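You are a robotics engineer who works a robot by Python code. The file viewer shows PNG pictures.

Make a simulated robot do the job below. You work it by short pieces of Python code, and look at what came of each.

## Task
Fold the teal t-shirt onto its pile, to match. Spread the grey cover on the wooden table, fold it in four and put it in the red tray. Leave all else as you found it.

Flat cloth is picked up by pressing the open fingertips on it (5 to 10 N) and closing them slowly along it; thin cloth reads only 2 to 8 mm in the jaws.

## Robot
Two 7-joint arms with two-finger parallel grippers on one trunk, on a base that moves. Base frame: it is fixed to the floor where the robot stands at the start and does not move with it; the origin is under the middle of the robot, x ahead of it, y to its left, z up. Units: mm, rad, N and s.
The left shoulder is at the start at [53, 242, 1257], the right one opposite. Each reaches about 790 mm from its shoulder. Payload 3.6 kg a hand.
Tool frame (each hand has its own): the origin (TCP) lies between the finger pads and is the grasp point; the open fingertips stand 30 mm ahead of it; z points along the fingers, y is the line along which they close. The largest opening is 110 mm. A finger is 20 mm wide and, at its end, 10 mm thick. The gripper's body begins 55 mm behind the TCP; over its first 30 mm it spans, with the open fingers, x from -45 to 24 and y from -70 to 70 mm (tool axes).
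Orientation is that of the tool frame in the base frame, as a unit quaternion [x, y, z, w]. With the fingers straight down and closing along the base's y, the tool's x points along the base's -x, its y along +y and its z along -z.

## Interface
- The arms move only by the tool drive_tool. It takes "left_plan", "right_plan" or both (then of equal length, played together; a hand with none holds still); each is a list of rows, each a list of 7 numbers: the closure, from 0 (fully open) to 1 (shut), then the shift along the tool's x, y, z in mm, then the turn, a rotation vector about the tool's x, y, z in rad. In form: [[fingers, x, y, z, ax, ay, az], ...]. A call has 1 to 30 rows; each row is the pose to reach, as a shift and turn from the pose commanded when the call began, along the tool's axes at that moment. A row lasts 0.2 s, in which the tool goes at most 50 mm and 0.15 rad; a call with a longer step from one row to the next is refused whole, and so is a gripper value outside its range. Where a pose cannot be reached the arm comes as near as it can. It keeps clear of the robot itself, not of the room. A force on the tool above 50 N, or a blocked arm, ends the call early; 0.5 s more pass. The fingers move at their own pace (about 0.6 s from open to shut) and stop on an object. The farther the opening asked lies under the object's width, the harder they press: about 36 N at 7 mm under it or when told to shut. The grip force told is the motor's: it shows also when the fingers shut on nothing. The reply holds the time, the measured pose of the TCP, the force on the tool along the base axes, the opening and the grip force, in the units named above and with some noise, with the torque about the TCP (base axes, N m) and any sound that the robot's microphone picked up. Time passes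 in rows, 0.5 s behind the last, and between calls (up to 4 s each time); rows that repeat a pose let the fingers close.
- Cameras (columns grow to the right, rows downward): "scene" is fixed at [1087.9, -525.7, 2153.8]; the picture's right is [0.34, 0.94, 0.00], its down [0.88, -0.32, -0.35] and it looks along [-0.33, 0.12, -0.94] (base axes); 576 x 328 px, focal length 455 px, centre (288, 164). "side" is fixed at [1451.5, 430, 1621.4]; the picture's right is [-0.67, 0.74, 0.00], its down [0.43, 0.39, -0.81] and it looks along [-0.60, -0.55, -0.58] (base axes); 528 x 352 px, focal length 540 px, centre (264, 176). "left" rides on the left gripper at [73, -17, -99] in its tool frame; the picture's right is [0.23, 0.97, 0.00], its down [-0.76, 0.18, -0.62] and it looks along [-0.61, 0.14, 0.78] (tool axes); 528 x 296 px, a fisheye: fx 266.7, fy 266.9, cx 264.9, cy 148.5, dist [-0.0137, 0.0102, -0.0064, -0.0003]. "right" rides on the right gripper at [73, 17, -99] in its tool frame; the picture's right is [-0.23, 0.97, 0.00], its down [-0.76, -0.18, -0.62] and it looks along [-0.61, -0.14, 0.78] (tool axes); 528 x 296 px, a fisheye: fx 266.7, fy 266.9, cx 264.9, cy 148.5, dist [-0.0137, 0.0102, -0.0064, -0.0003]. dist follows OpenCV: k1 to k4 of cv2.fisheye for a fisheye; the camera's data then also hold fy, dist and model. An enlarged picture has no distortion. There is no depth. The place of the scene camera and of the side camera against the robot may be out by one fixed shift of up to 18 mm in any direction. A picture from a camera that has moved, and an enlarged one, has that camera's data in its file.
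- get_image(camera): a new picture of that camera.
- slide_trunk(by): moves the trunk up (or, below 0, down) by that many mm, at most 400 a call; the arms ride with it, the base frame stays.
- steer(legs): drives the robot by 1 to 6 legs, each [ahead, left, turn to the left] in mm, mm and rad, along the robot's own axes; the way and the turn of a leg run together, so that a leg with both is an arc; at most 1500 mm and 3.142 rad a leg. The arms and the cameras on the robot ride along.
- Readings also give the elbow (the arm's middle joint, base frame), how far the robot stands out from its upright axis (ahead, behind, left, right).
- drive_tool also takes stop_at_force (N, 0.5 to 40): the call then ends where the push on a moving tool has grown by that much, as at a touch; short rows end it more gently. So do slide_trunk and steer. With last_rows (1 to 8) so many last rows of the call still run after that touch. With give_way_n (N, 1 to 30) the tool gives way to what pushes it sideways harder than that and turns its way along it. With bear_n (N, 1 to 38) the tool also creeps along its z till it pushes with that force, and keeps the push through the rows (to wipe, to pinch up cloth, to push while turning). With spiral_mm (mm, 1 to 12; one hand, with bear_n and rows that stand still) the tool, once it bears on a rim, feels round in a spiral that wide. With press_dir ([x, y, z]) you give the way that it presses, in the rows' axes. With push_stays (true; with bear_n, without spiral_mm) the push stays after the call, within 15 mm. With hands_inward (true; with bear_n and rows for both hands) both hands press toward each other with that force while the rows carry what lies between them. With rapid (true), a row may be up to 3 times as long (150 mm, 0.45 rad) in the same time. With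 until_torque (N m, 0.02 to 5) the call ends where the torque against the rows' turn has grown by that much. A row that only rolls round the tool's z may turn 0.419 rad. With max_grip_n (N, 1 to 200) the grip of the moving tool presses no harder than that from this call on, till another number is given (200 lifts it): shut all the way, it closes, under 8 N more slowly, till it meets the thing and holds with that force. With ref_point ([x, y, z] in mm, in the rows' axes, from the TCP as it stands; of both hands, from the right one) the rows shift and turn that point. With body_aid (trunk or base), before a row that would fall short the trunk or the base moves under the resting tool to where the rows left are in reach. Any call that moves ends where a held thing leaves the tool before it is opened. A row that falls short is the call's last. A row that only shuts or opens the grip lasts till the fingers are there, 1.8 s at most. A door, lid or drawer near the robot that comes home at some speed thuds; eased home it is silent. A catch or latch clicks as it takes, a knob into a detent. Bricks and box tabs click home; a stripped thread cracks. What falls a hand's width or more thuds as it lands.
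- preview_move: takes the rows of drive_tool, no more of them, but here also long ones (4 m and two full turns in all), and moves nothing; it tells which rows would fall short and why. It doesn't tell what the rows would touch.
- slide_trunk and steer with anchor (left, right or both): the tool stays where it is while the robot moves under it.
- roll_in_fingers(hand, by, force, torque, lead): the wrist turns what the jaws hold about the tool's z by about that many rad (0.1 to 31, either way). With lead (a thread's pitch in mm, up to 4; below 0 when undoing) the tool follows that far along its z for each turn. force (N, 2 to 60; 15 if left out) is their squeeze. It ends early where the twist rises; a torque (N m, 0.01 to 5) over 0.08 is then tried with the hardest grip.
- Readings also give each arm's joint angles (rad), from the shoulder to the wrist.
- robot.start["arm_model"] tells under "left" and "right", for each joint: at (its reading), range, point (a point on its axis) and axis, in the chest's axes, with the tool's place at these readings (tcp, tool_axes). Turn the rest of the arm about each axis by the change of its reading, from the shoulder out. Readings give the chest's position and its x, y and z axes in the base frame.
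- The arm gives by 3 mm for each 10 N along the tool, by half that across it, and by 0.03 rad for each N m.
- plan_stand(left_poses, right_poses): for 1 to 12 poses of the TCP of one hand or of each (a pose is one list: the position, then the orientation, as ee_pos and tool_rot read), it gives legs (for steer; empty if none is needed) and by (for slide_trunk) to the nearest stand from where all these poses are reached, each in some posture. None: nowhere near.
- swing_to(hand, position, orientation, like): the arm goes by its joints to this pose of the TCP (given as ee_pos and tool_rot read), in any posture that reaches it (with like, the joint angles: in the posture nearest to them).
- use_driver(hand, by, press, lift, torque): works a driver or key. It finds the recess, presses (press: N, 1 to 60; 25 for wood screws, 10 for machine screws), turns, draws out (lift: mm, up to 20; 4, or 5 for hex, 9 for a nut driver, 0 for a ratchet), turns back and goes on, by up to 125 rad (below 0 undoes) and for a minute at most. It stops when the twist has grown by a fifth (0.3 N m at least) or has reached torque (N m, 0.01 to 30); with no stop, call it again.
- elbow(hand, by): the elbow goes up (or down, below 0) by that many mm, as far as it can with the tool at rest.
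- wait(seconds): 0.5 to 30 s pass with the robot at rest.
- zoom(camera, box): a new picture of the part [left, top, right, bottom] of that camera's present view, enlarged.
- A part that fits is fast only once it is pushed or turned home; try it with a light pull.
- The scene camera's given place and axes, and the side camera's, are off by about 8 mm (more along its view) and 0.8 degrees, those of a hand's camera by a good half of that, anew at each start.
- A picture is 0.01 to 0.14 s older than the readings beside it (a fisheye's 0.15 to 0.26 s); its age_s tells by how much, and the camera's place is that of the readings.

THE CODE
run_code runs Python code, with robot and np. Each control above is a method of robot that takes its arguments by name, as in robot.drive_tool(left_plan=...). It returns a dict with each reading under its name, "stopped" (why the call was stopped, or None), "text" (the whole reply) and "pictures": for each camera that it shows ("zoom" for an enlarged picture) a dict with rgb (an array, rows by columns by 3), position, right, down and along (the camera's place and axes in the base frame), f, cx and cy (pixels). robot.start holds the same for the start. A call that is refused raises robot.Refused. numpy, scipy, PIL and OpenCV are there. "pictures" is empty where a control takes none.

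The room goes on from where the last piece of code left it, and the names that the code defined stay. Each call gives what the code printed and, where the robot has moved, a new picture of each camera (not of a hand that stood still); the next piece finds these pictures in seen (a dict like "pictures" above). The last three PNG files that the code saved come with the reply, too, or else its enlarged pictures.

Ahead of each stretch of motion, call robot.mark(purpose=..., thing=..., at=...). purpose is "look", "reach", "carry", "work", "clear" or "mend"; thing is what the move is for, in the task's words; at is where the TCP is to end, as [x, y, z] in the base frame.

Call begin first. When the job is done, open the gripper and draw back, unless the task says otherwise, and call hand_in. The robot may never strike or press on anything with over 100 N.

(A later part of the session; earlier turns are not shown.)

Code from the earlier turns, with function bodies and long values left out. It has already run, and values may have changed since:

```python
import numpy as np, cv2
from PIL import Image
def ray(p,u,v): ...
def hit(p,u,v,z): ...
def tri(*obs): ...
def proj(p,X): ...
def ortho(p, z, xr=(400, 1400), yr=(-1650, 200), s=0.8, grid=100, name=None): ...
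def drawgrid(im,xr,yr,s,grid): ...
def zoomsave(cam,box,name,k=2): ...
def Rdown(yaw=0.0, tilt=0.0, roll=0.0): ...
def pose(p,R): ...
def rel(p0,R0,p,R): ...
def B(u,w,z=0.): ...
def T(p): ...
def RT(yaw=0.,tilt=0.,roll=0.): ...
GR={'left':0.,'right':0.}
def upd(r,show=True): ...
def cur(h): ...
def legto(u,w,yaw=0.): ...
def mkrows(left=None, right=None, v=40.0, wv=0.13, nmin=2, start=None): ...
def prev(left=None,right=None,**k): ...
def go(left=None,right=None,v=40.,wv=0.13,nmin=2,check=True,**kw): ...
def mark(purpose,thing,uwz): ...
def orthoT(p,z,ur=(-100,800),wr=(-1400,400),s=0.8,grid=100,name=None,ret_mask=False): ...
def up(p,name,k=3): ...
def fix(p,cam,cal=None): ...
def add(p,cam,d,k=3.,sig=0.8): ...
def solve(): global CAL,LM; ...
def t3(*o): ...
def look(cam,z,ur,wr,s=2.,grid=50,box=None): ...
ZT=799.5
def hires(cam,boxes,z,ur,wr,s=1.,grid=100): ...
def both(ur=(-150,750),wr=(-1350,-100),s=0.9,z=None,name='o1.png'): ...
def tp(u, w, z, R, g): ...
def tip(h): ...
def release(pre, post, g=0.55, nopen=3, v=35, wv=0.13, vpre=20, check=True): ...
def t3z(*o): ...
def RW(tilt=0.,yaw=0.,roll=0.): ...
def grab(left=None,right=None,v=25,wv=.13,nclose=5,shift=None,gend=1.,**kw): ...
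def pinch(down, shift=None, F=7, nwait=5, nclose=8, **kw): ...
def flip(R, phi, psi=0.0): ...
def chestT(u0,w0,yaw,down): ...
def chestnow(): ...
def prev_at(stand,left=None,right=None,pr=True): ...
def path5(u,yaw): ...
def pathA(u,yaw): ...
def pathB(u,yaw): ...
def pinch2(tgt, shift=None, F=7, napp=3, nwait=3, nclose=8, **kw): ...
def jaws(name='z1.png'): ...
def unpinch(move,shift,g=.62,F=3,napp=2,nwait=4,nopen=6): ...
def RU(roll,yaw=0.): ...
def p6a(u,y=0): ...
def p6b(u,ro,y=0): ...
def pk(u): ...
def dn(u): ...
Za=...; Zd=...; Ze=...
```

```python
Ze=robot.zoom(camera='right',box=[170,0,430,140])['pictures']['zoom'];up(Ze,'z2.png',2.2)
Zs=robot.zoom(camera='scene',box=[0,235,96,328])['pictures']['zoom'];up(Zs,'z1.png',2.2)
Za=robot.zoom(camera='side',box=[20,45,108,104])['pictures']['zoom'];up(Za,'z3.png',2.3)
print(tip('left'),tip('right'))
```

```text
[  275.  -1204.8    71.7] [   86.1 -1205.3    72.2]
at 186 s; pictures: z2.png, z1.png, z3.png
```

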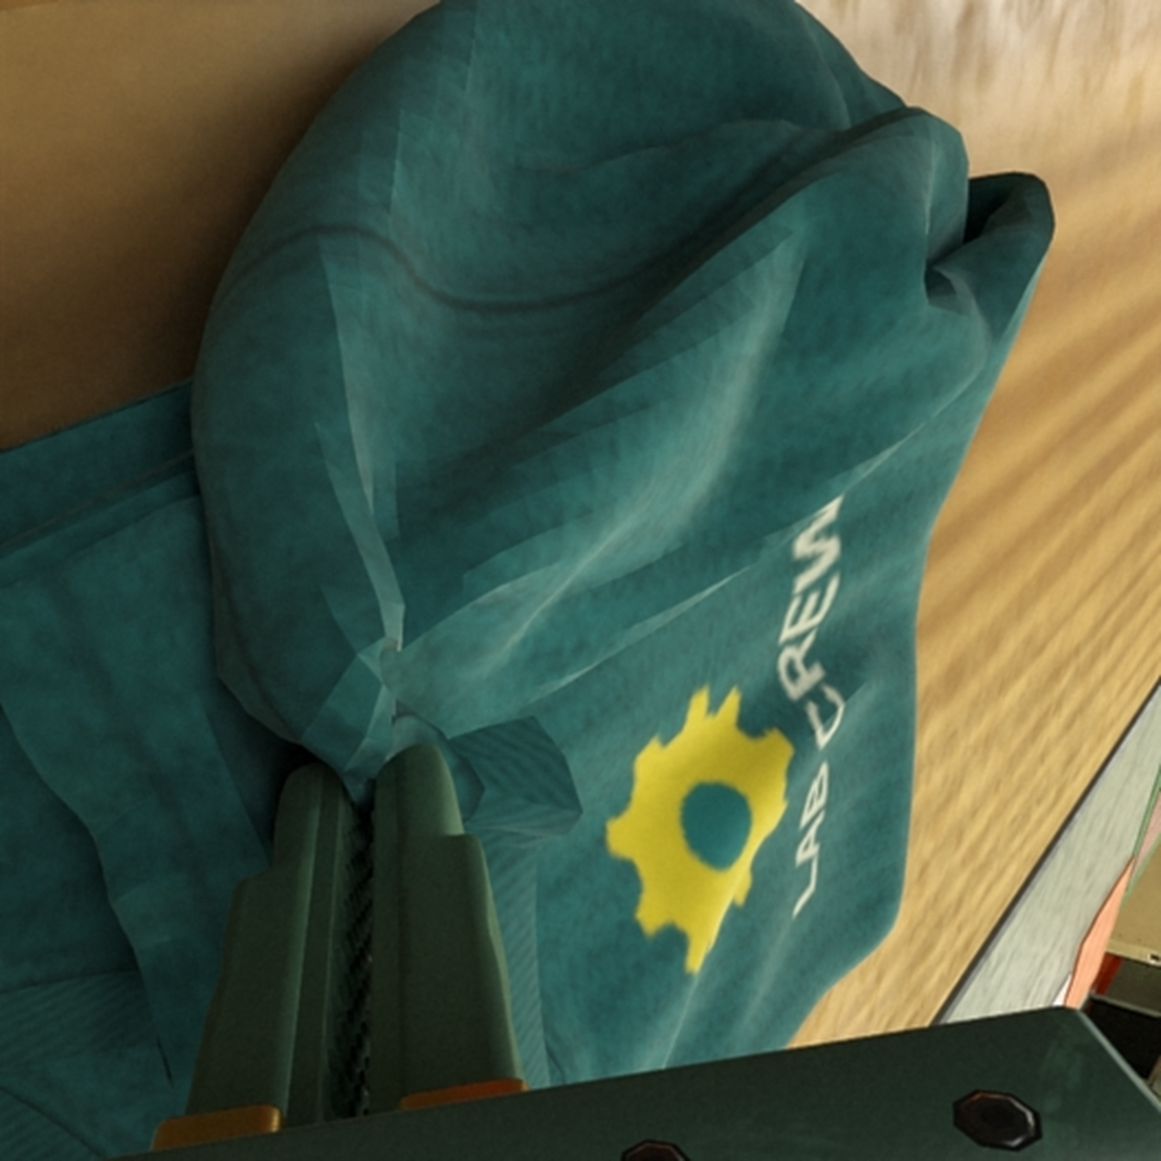

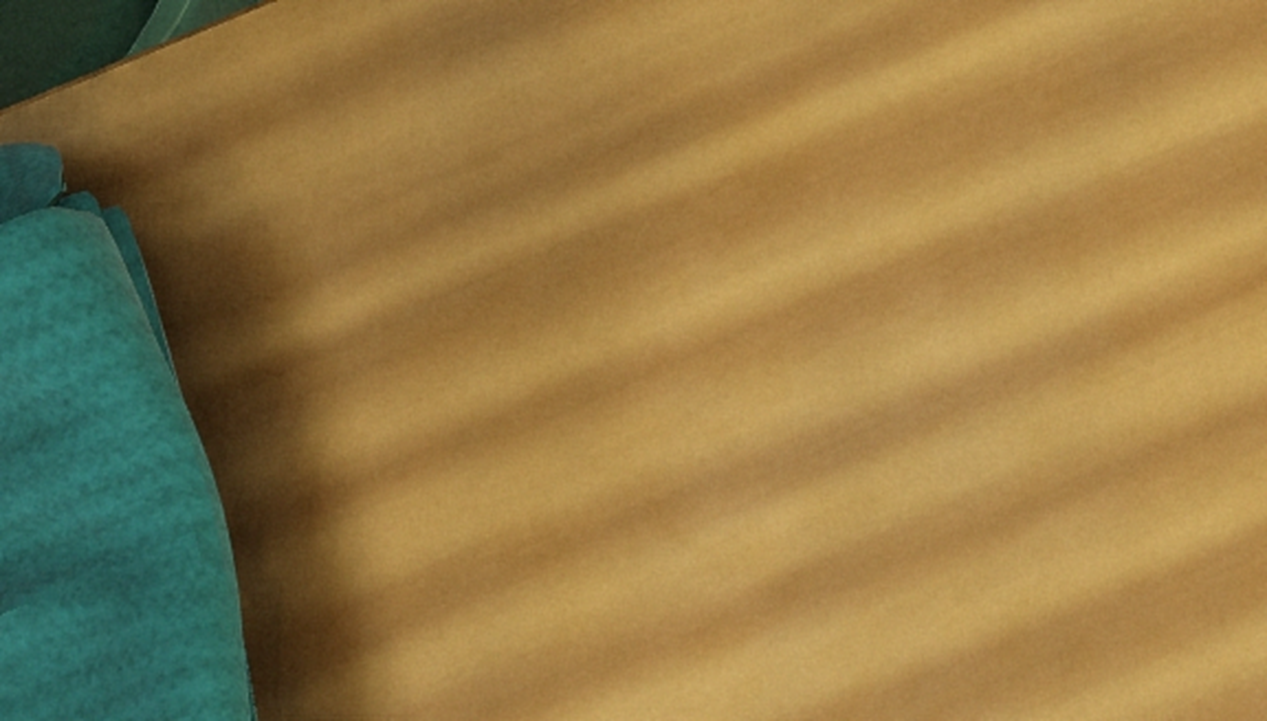

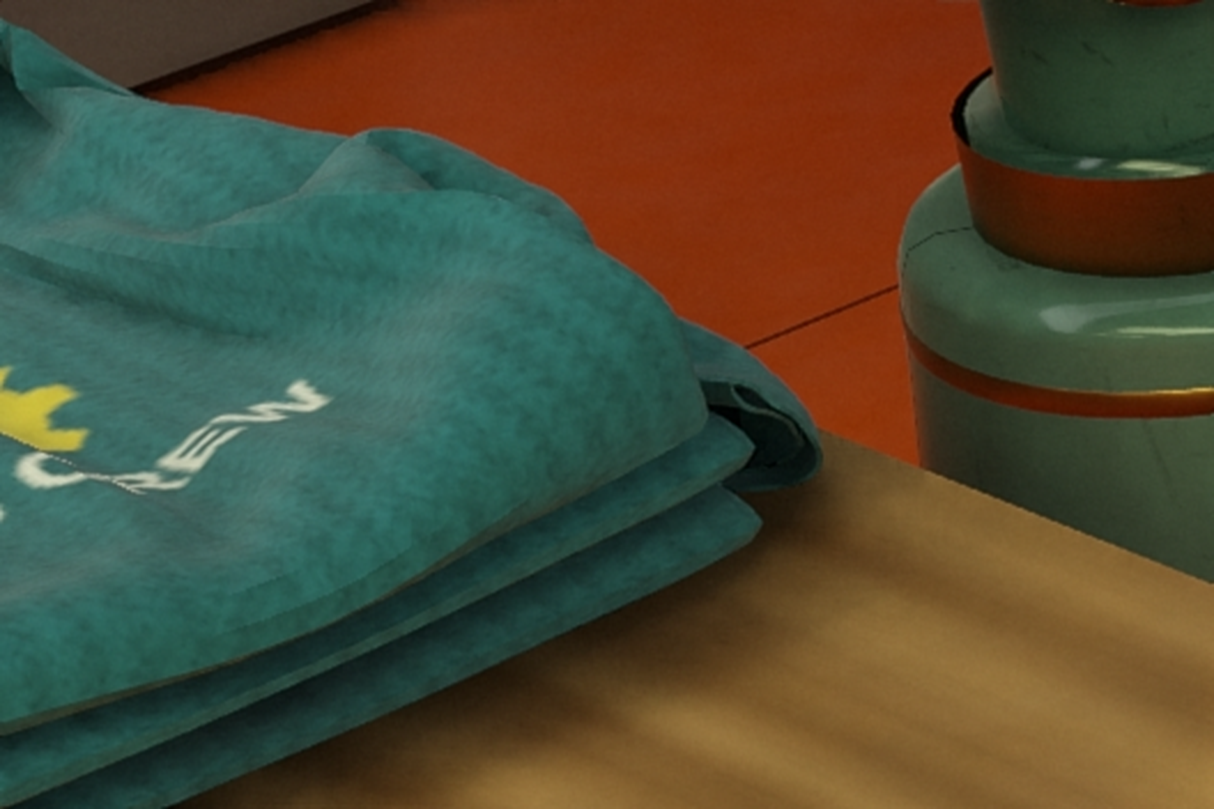

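```python
def upw(u): return [tp(u,-1165,135,RU(.5),1),tp(u+3,-1095,285,RU(.12),1)]
mark('mend','teal t-shirt',tp(284,-645,12,RU(0),1)[0])
if prev(upw(277),upw(88),v=28):
    r=go(upw(277),upw(88),v=28)
    r=upd(robot.steer(legs=[legto(-253,-848,-.5)]));print(tip('left'),tip('right'))
    r=upd(robot.steer(legs=[legto(-253,-640,-.5)],anchor='both'));print(tip('left'),tip('right'))
    Zd=robot.zoom(camera='left',box=[60,0,420,100])['pictures']['zoom'];up(Zd,'z1.png',1.8)
    Ze=robot.zoom(camera='right',box=[60,0,400,190])['pictures']['zoom'];up(Ze,'z2.png',1.8)
    Za=robot.zoom(camera='side',box=[0,0,150,130])['pictures']['zoom'];up(Za,'z3.png',2)
```

```text
11 rows: every row is in reach
left uwz [  279.8 -1099.8  1114.7] F [-1.1, -0.2, -0.4] w 6.3 gf 18.9 elb [ 203. -848. 1263.]
right uwz [   91.7 -1100.3  1114. ] F [0.6, 0.2, -0.4] w 3.4 gf 35.8 elb [  -22. -1387.  1346.]
stopped: None | base [ -253. -1151.] -0.497 chest z 1239.4 t 189.0
["left joints allow a turn about the tool's z of: [5.585, -1.222]", "right joints allow a turn about the tool's z of: [5.236, -0.524]"]
left uwz [ 275.  -798.3 1114.9] F [-0.8, -0.4, 0.0] w 6.3 gf 18.0 elb [ 198. -546. 1263.]
right uwz [  87.  -798.7 1114. ] F [0.4, -0.1, -0.5] w 3.4 gf 35.8 elb [  -27. -1084.  1346.]
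stopped: None | base [-252. -846.] -0.496 chest z 1239.5 t 192.2
[ 274.9 -794.6  285.6] [  86.9 -794.8  284.7]
left uwz [ 274.6 -798.9 1114.3] F [-0.7, -0.3, -0.4] w 6.3 gf 18.9 elb [ 209. -543. 1272.]
right uwz [  87.  -798.2 1114. ] F [0.3, 0.1, -0.4] w 3.4 gf 35.9 elb [  -86. -1048.  1353.]
stopped: None | base [-259. -641.] -0.503 chest z 1239.2 t 197.4
[ 274.6 -795.1  285. ] [  86.7 -794.3  284.8]
at 198 s; pictures: scene, right, left, side, z1.png, z2.png, z3.png
```

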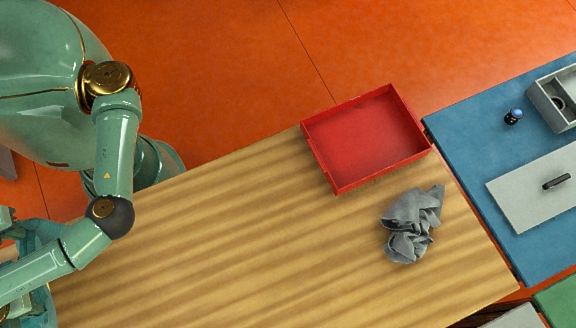

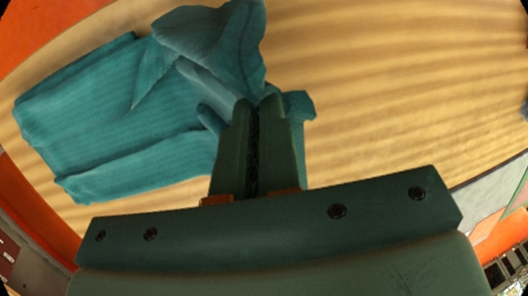

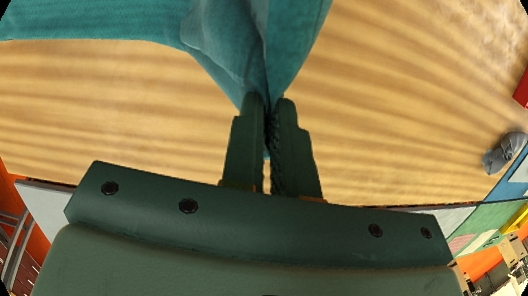

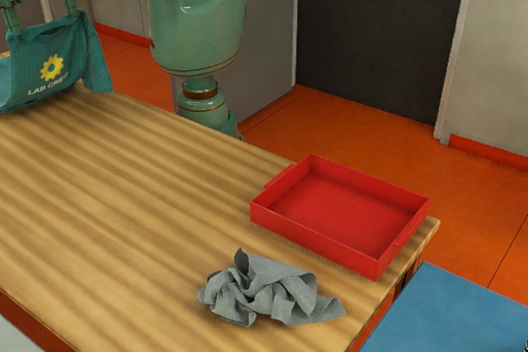

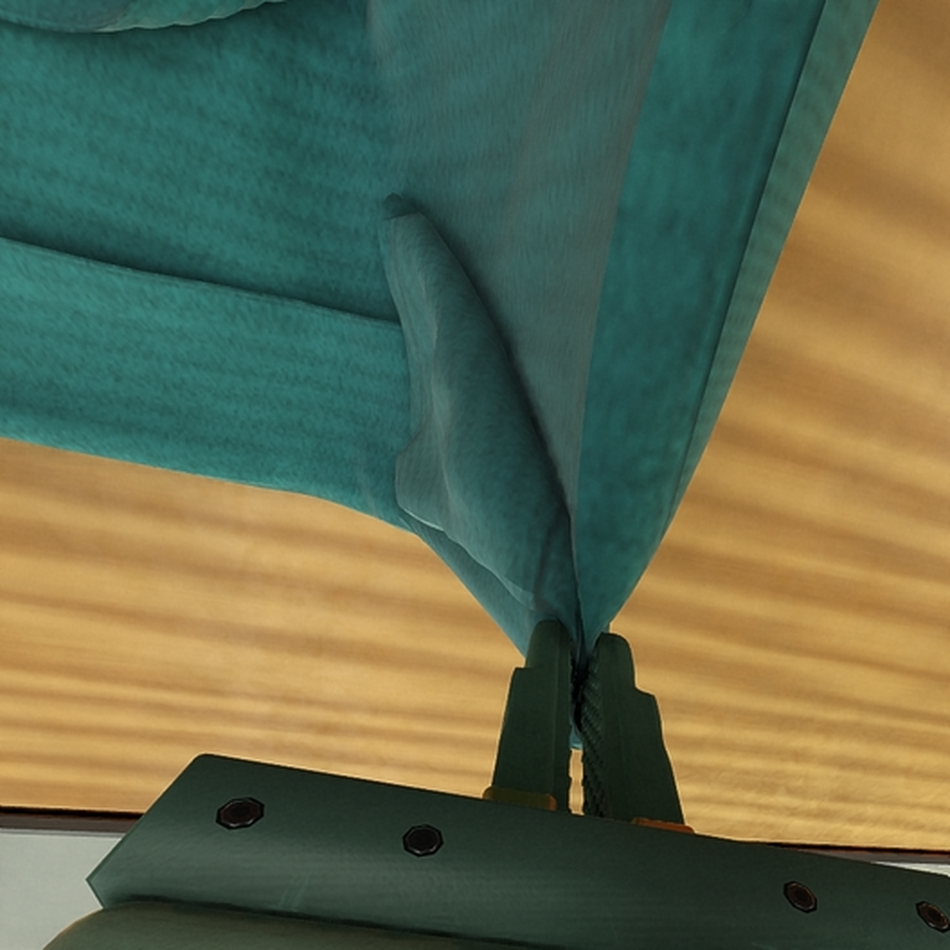

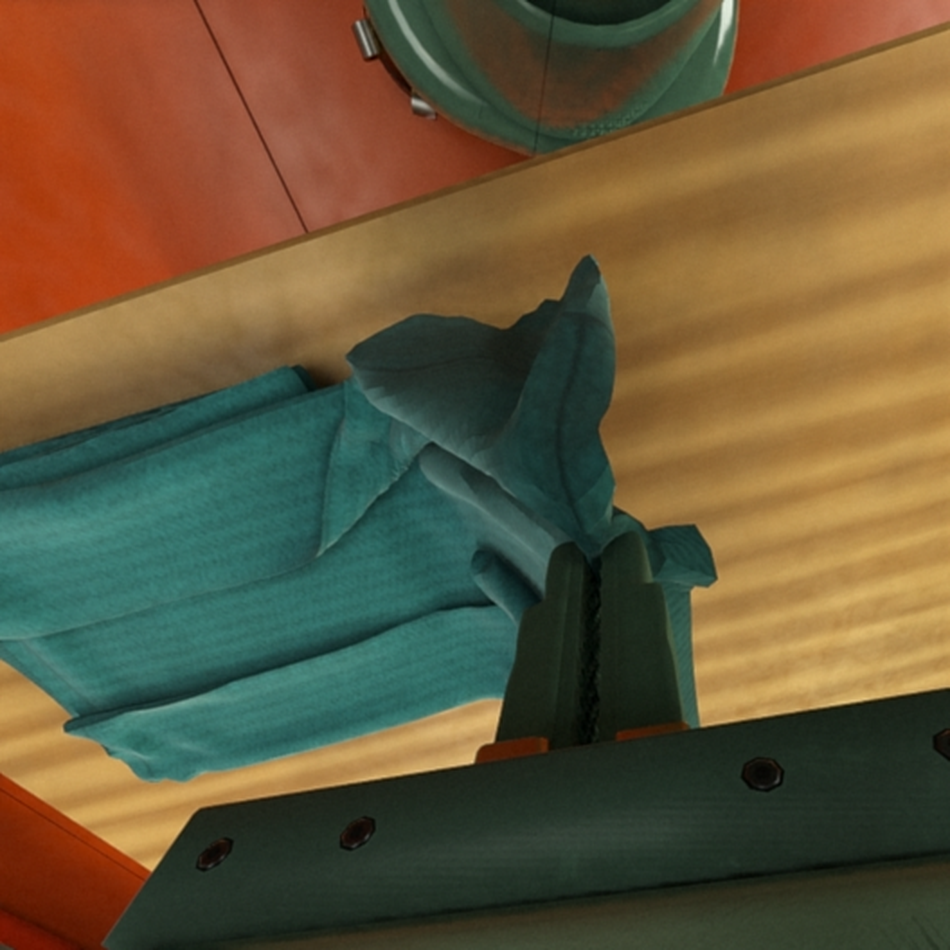

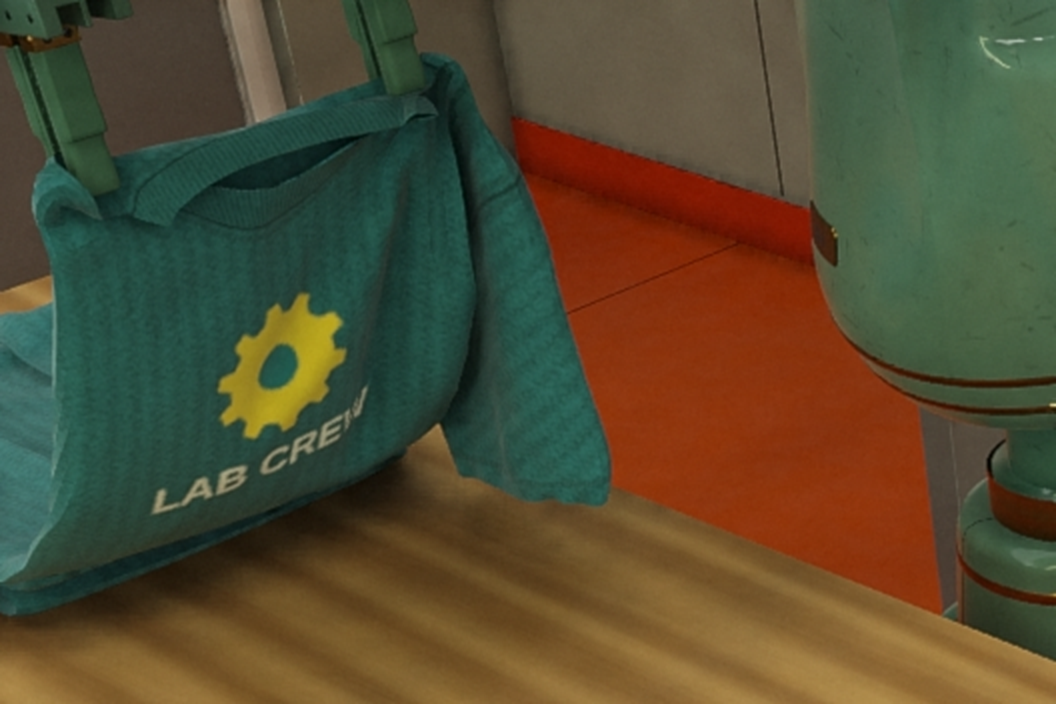

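```python
def lay(u): return [tp(u-4,-725,195,RU(.05),1),tp(u-2,-672,90,RU(0),1),tp(u,-646,10,RU(-.04),1)]
if prev(lay(284),lay(95),v=26):
    r=go(lay(284),lay(95),v=26)
    r=release(None,{'right':[tp(93,-648,55,RU(-.02),.65),tp(50,-720,130,RU(0),.6)]},g=.65,nopen=3)
    a,Zs=look('scene',ZT+5,(-150,380),(-1000,-520),2.0,20,box=[0,180,190,328]);Image.fromarray(a).save('o1.png')
    Za=robot.zoom(camera='side',box=[10,60,190,180])['pictures']['zoom'];up(Za,'z3.png',2.5)
```

```text
14 rows: every row is in reach
left uwz [ 284.2 -644.4  840.2] F [-0.7, -0.2, 1.4] w 6.3 gf 18.9 elb [ 184. -377. 1109.]
right uwz [  94.8 -644.9  840.5] F [0.8, -0.6, 1.2] w 3.4 gf 36.5 elb [ -25. -875. 1144.]
stopped: None | base [-259. -641.] -0.503 chest z 1239.7 t 201.0
["left joints allow a turn about the tool's z of: [4.712, -1.222]", "right joints allow a turn about the tool's z of: [5.585, -0.698]"]
left uwz [ 284.1 -644.5  840. ] F [0.1, -0.7, 1.4] w 6.3 gf 18.3 elb [ 184. -377. 1109.]
right uwz [  50.  -720.5  959. ] F [0.0, 0.0, -0.1] w 44.3 gf 0.1 elb [ -30. -988. 1228.]
stopped: None | base [-259. -641.] -0.503 chest z 1239.7 t 204.4
["right joints allow a turn about the tool's z of: [5.585, -0.873]"]
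at 204 s; pictures: scene, right, left, side, o1.png, z3.png
```

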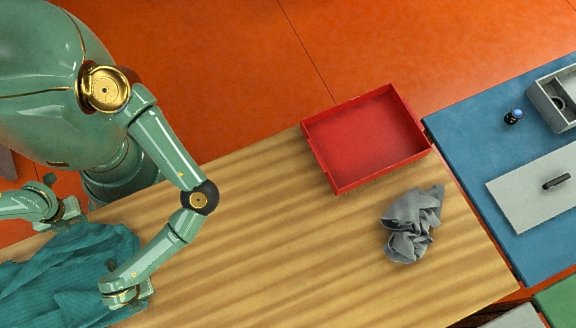

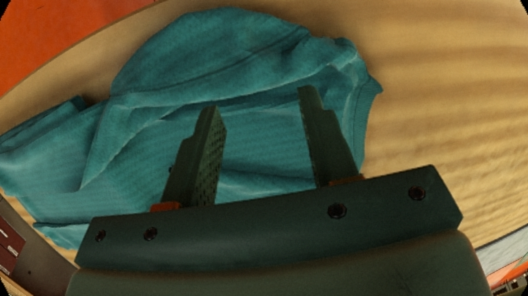

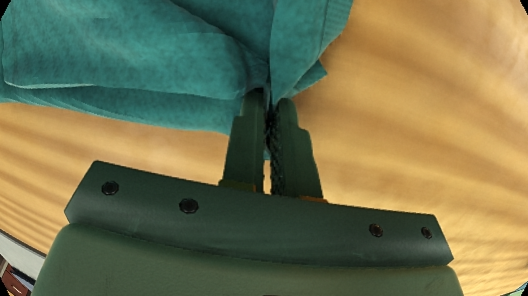

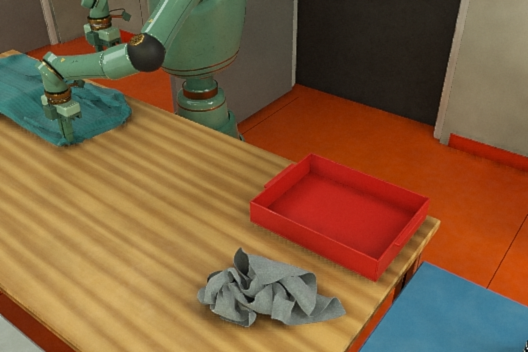

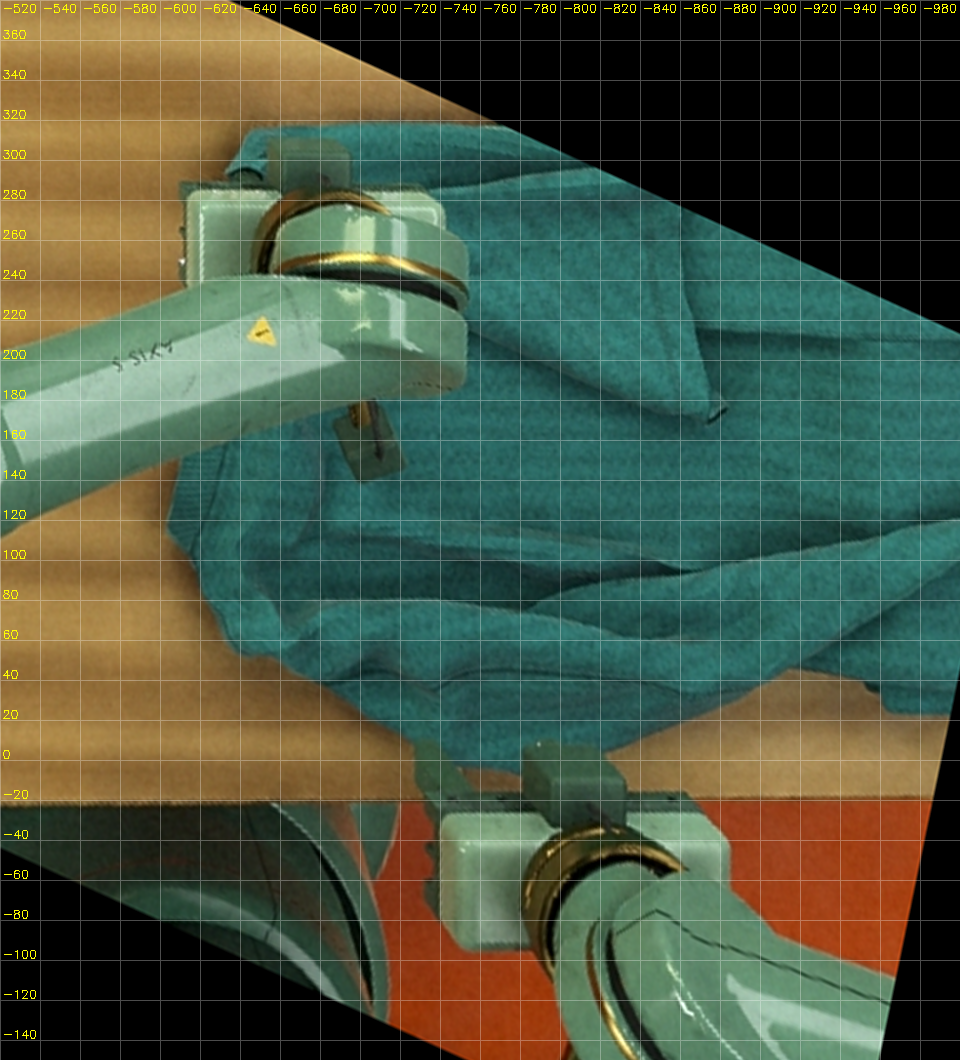

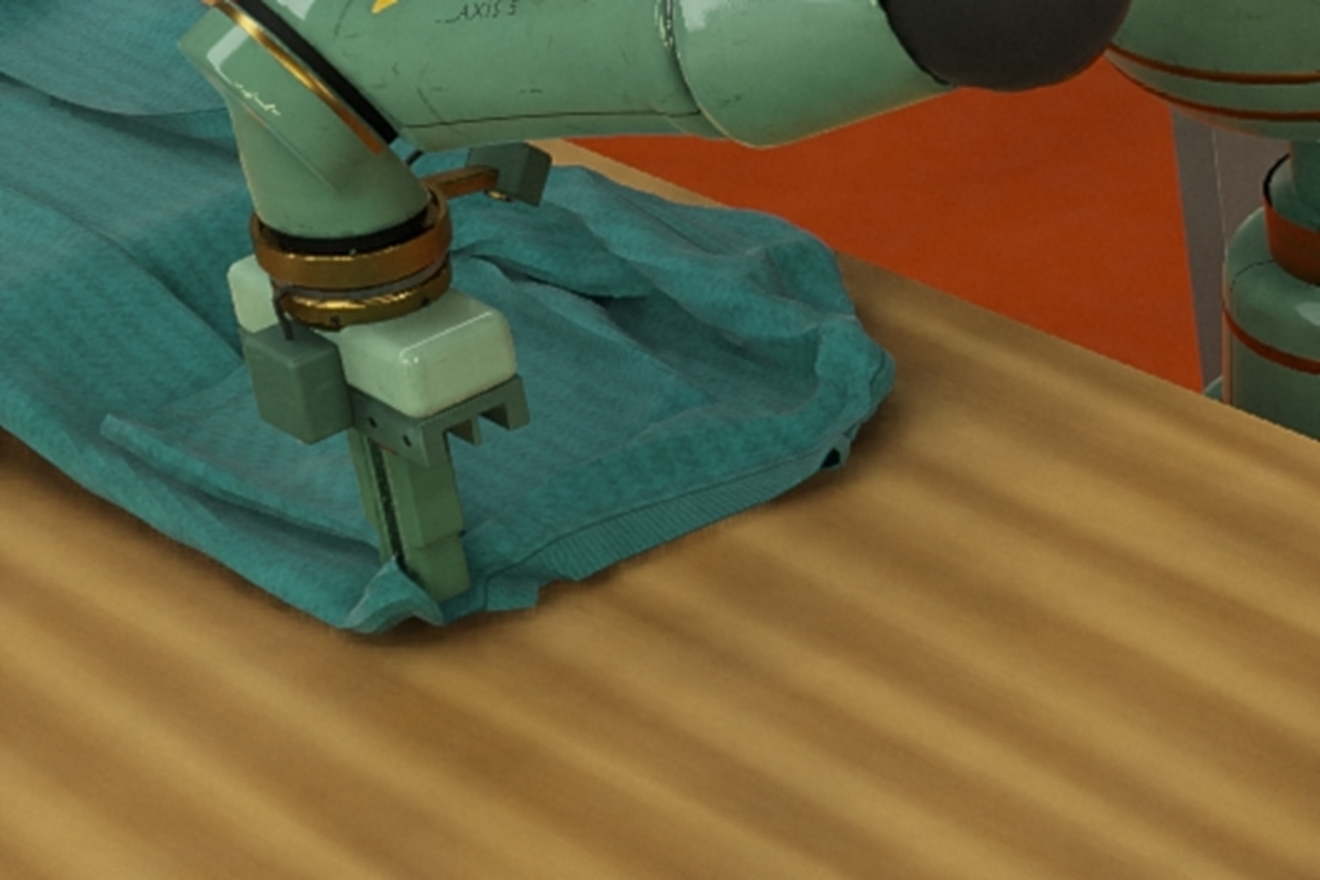

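```python
Ze=robot.zoom(camera='right',box=[70,0,400,190])['pictures']['zoom'];up(Ze,'z2.png',2.5)
Ze2=robot.zoom(camera='right',box=[90,0,270,120])['pictures']['zoom'];up(Ze2,'z3.png',2.2)
orthoT(fix(Ze,'right'),ZT+12,(-60,260),(-1020,-560),2.8,20,name='o1.png');
```

```text
at 204 s; pictures: z2.png, z3.png, o1.png
```

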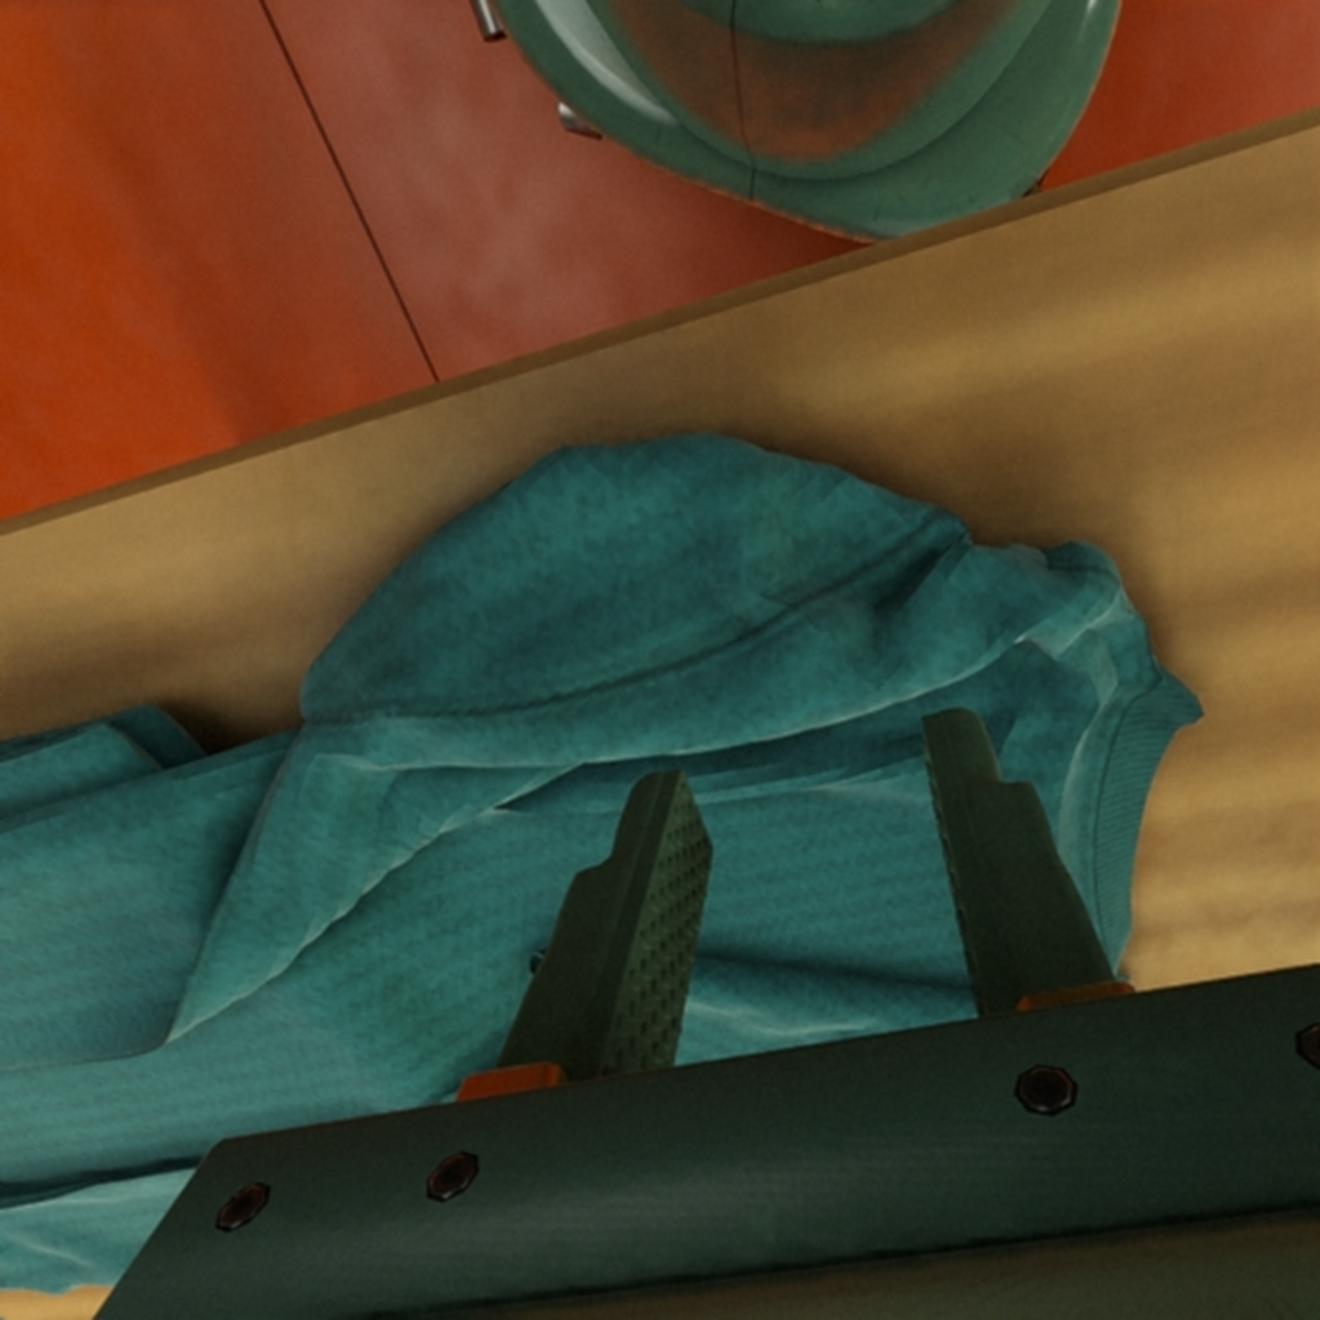

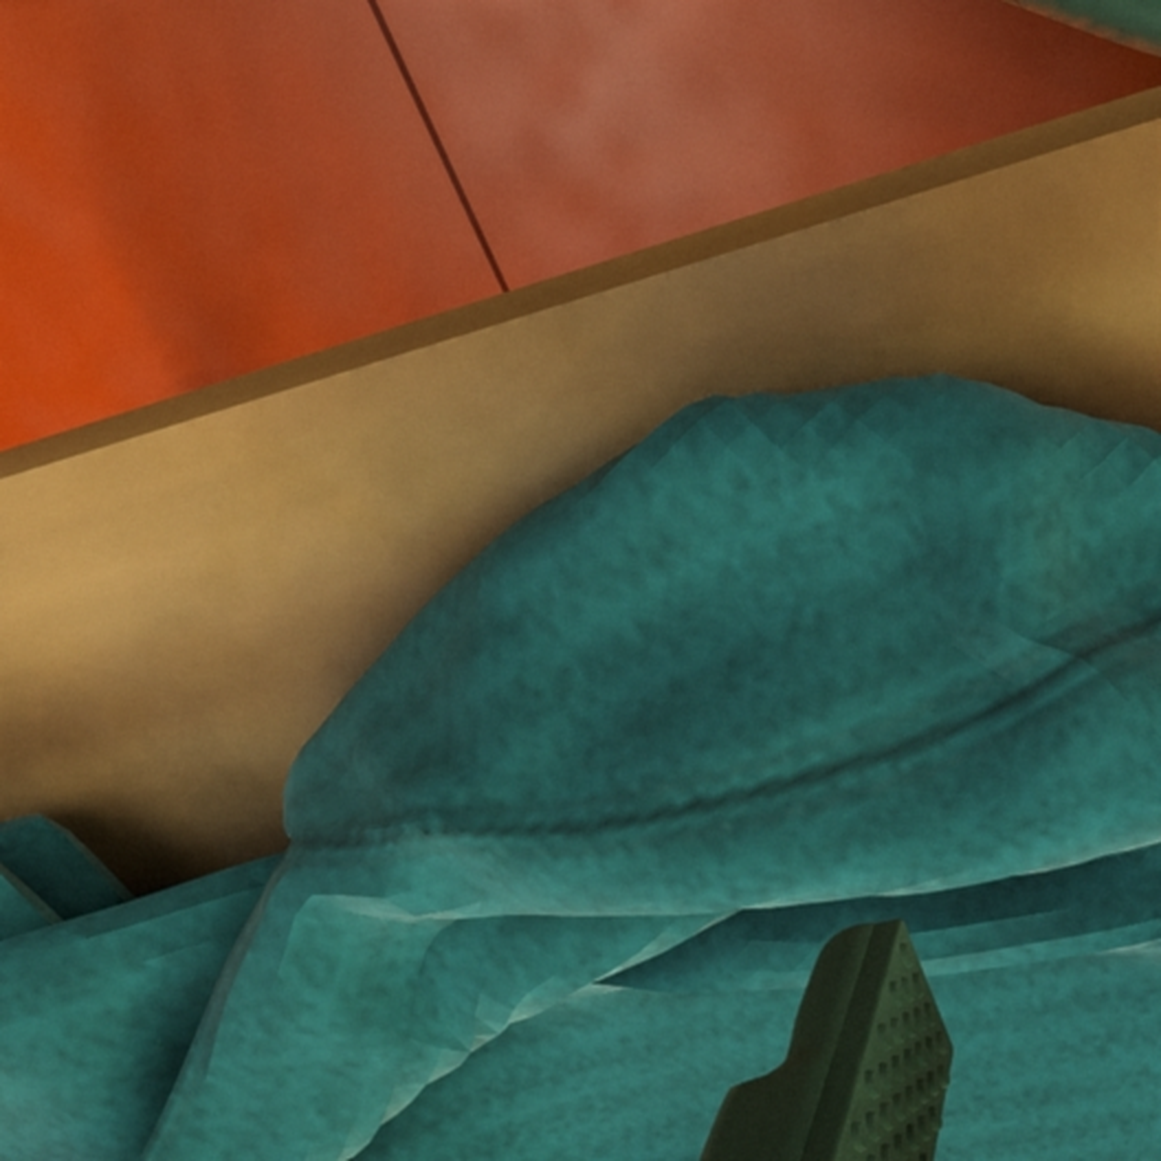

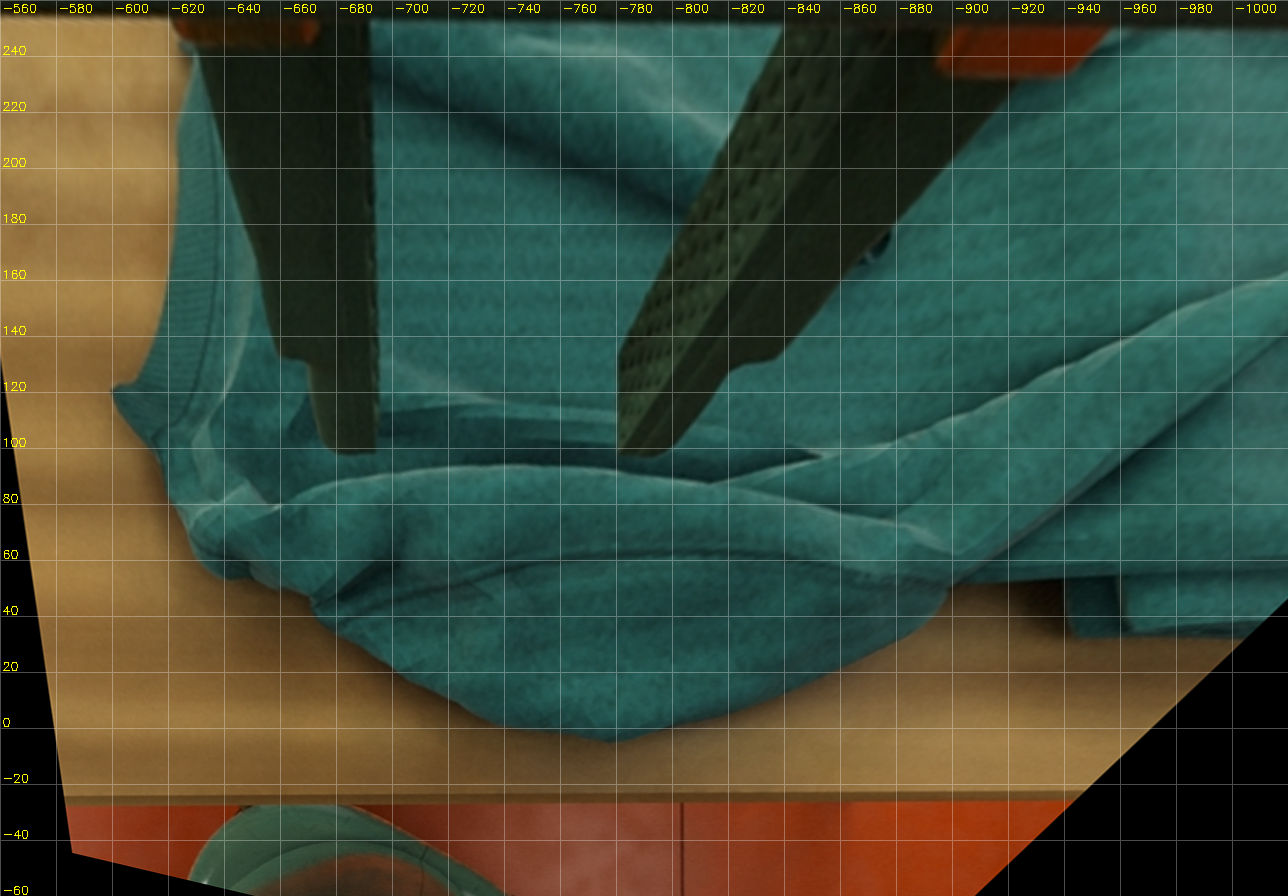

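```python
def fixR(w=-765,tl=-.6,uf=176): return [tp(25,-750,90,RW(0,-.9),.58),tp(12,w,30,RW(0,-1.57),.58),tp(12,w,2,RW(0,-1.57),.58),tp(25,w,2,RW(0,-1.57),1),tp(10,w,70,RW(0,-1.57),1),tp(35,w,128,RW(-.15,-1.57),1),tp(115,w,85,RW(tl*.7,-1.57),1),tp(uf,w,24,RW(tl,-1.57),1),tp(uf+20,w,70,RW(tl*.8,-1.57),.8)]
for ro in(-.04,-.4,-.7):
    Lw=[tp(284,-646,11,RU(ro*min(1,(i+1)/3)),1) for i in range(9)]
    print(ro);prev(Lw,fixR())
```

```text
-0.04
28 rows: right hand would fall short: row 24, 25, 26, 27, 28 (row 24: joint 2 at its end (1 is at the shoulder); short by 8.0 mm and 0.017 rad; the last pose is in reach with the trunk moved by -200.0 mm; with body_aid the robot looks for a place from which the rows are in reach)
-0.4
28 rows: right hand would fall short: row 24, 25, 26, 27, 28 (row 24: joint 2 at its end (1 is at the shoulder); short by 6.0 mm and 0.017 rad; the last pose is in reach with the trunk moved by -200.0 mm; with body_aid the robot looks for a place from which the rows are in reach)
-0.7
29 rows: right hand would fall short: row 25, 26, 27, 28, 29 (row 25: joint 2 at its end (1 is at the shoulder); short by 6.0 mm and 0.017 rad; the last pose is in reach with the trunk moved by -200.0 mm; with body_aid the robot looks for a place from which the rows are in reach)
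at 204 s; pictures: scene, side
```

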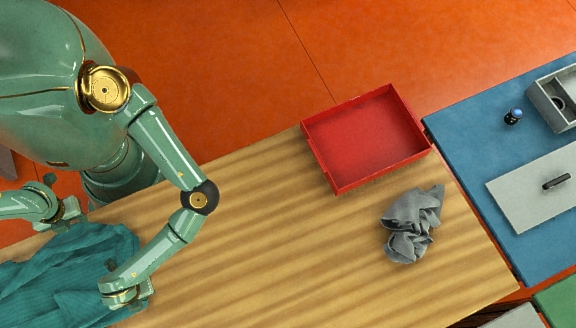

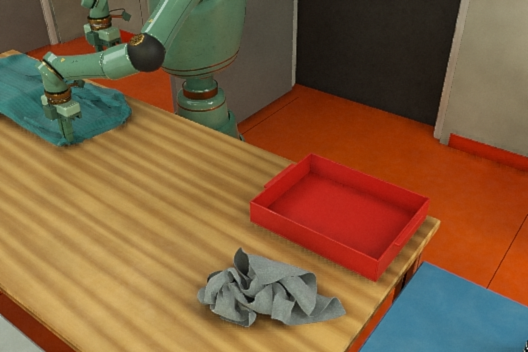

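```python
print(tip('left'),tip('right'),GR)
```

```text
[ 284.2 -645.7   10.5] [  49.9 -720.4  129.5] {'left': 1, 'right': 0.6}
at 204 s; pictures: none, as the robot has not moved
```

```python
a=robot.get_image(camera='scene')['pictures']['scene'];b=robot.get_image(camera='side')['pictures']['side']
pl=robot.get_image(camera='left')['pictures']['left'];pr_=robot.get_image(camera='right')['pictures']['right']
A=np.zeros((352+296,576+528,3),np.uint8);A[:328,:576]=a['rgb'];A[:352,576:]=b['rgb'];A[352:,:528]=pl['rgb'];A[352:,576:]=pr_['rgb']
Image.fromarray(A).resize((1656,972),Image.LANCZOS).save('all.png')
i1,_=look('scene',ZT+5,(-80,400),(-1050,-520),2.,50,box=[20,90,220,260])
i2=orthoT(fix(pr_,'right'),ZT+5,(-80,400),(-1050,-520),2.,50)
Image.fromarray(np.hstack([i1,i2])).save('o1.png')
up(pr_,'r.png',3)
```

```text
at 204 s; pictures: all.png, r.png
```

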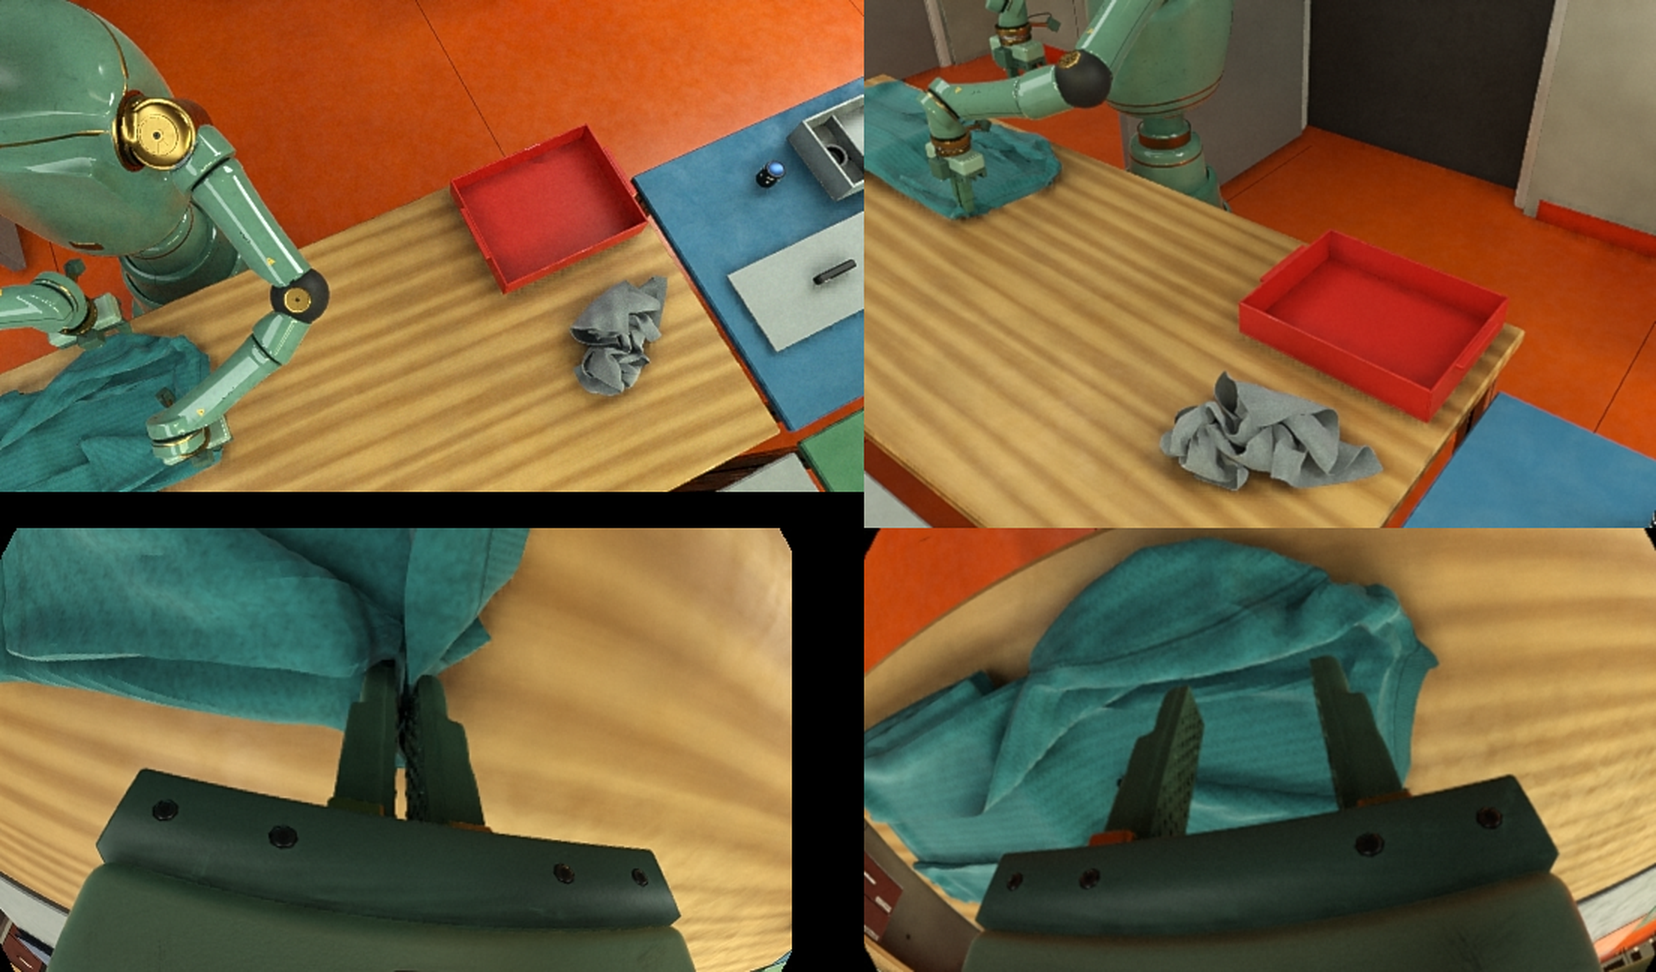

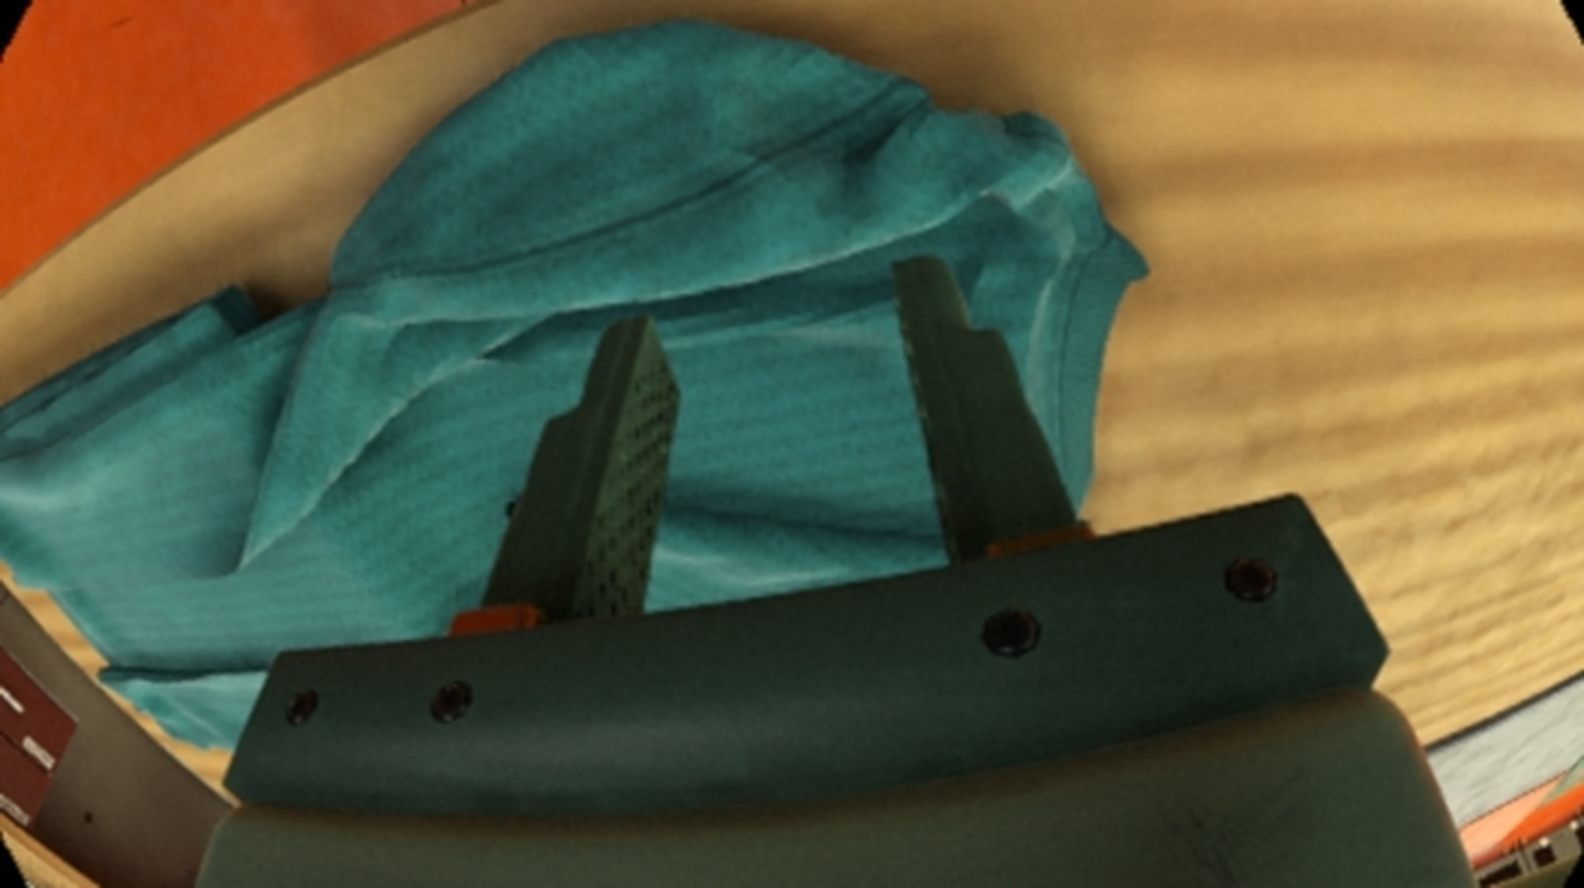

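View o1.png

```text
The path o1.png is not an absolute path, it should start with `/`. Maybe you meant /o1.png?
```

```python
i1,pz=look('scene',ZT+5,(-80,400),(-1050,-520),1.6,50,box=[0,190,180,328])
i2=orthoT(fix(pr_,'right'),ZT+5,(-80,400),(-1050,-520),1.6,50)
Image.fromarray(np.hstack([i1,i2])).save('o1.png')
up(pz,'z1.png',2)
ps=robot.zoom(camera='side',box=[0,40,150,160])['pictures']['zoom'];up(ps,'z2.png',2)
import os;print(os.getcwd())
```

```text
/workdir/runs/start0
at 204 s; pictures: o1.png, z1.png, z2.png
```

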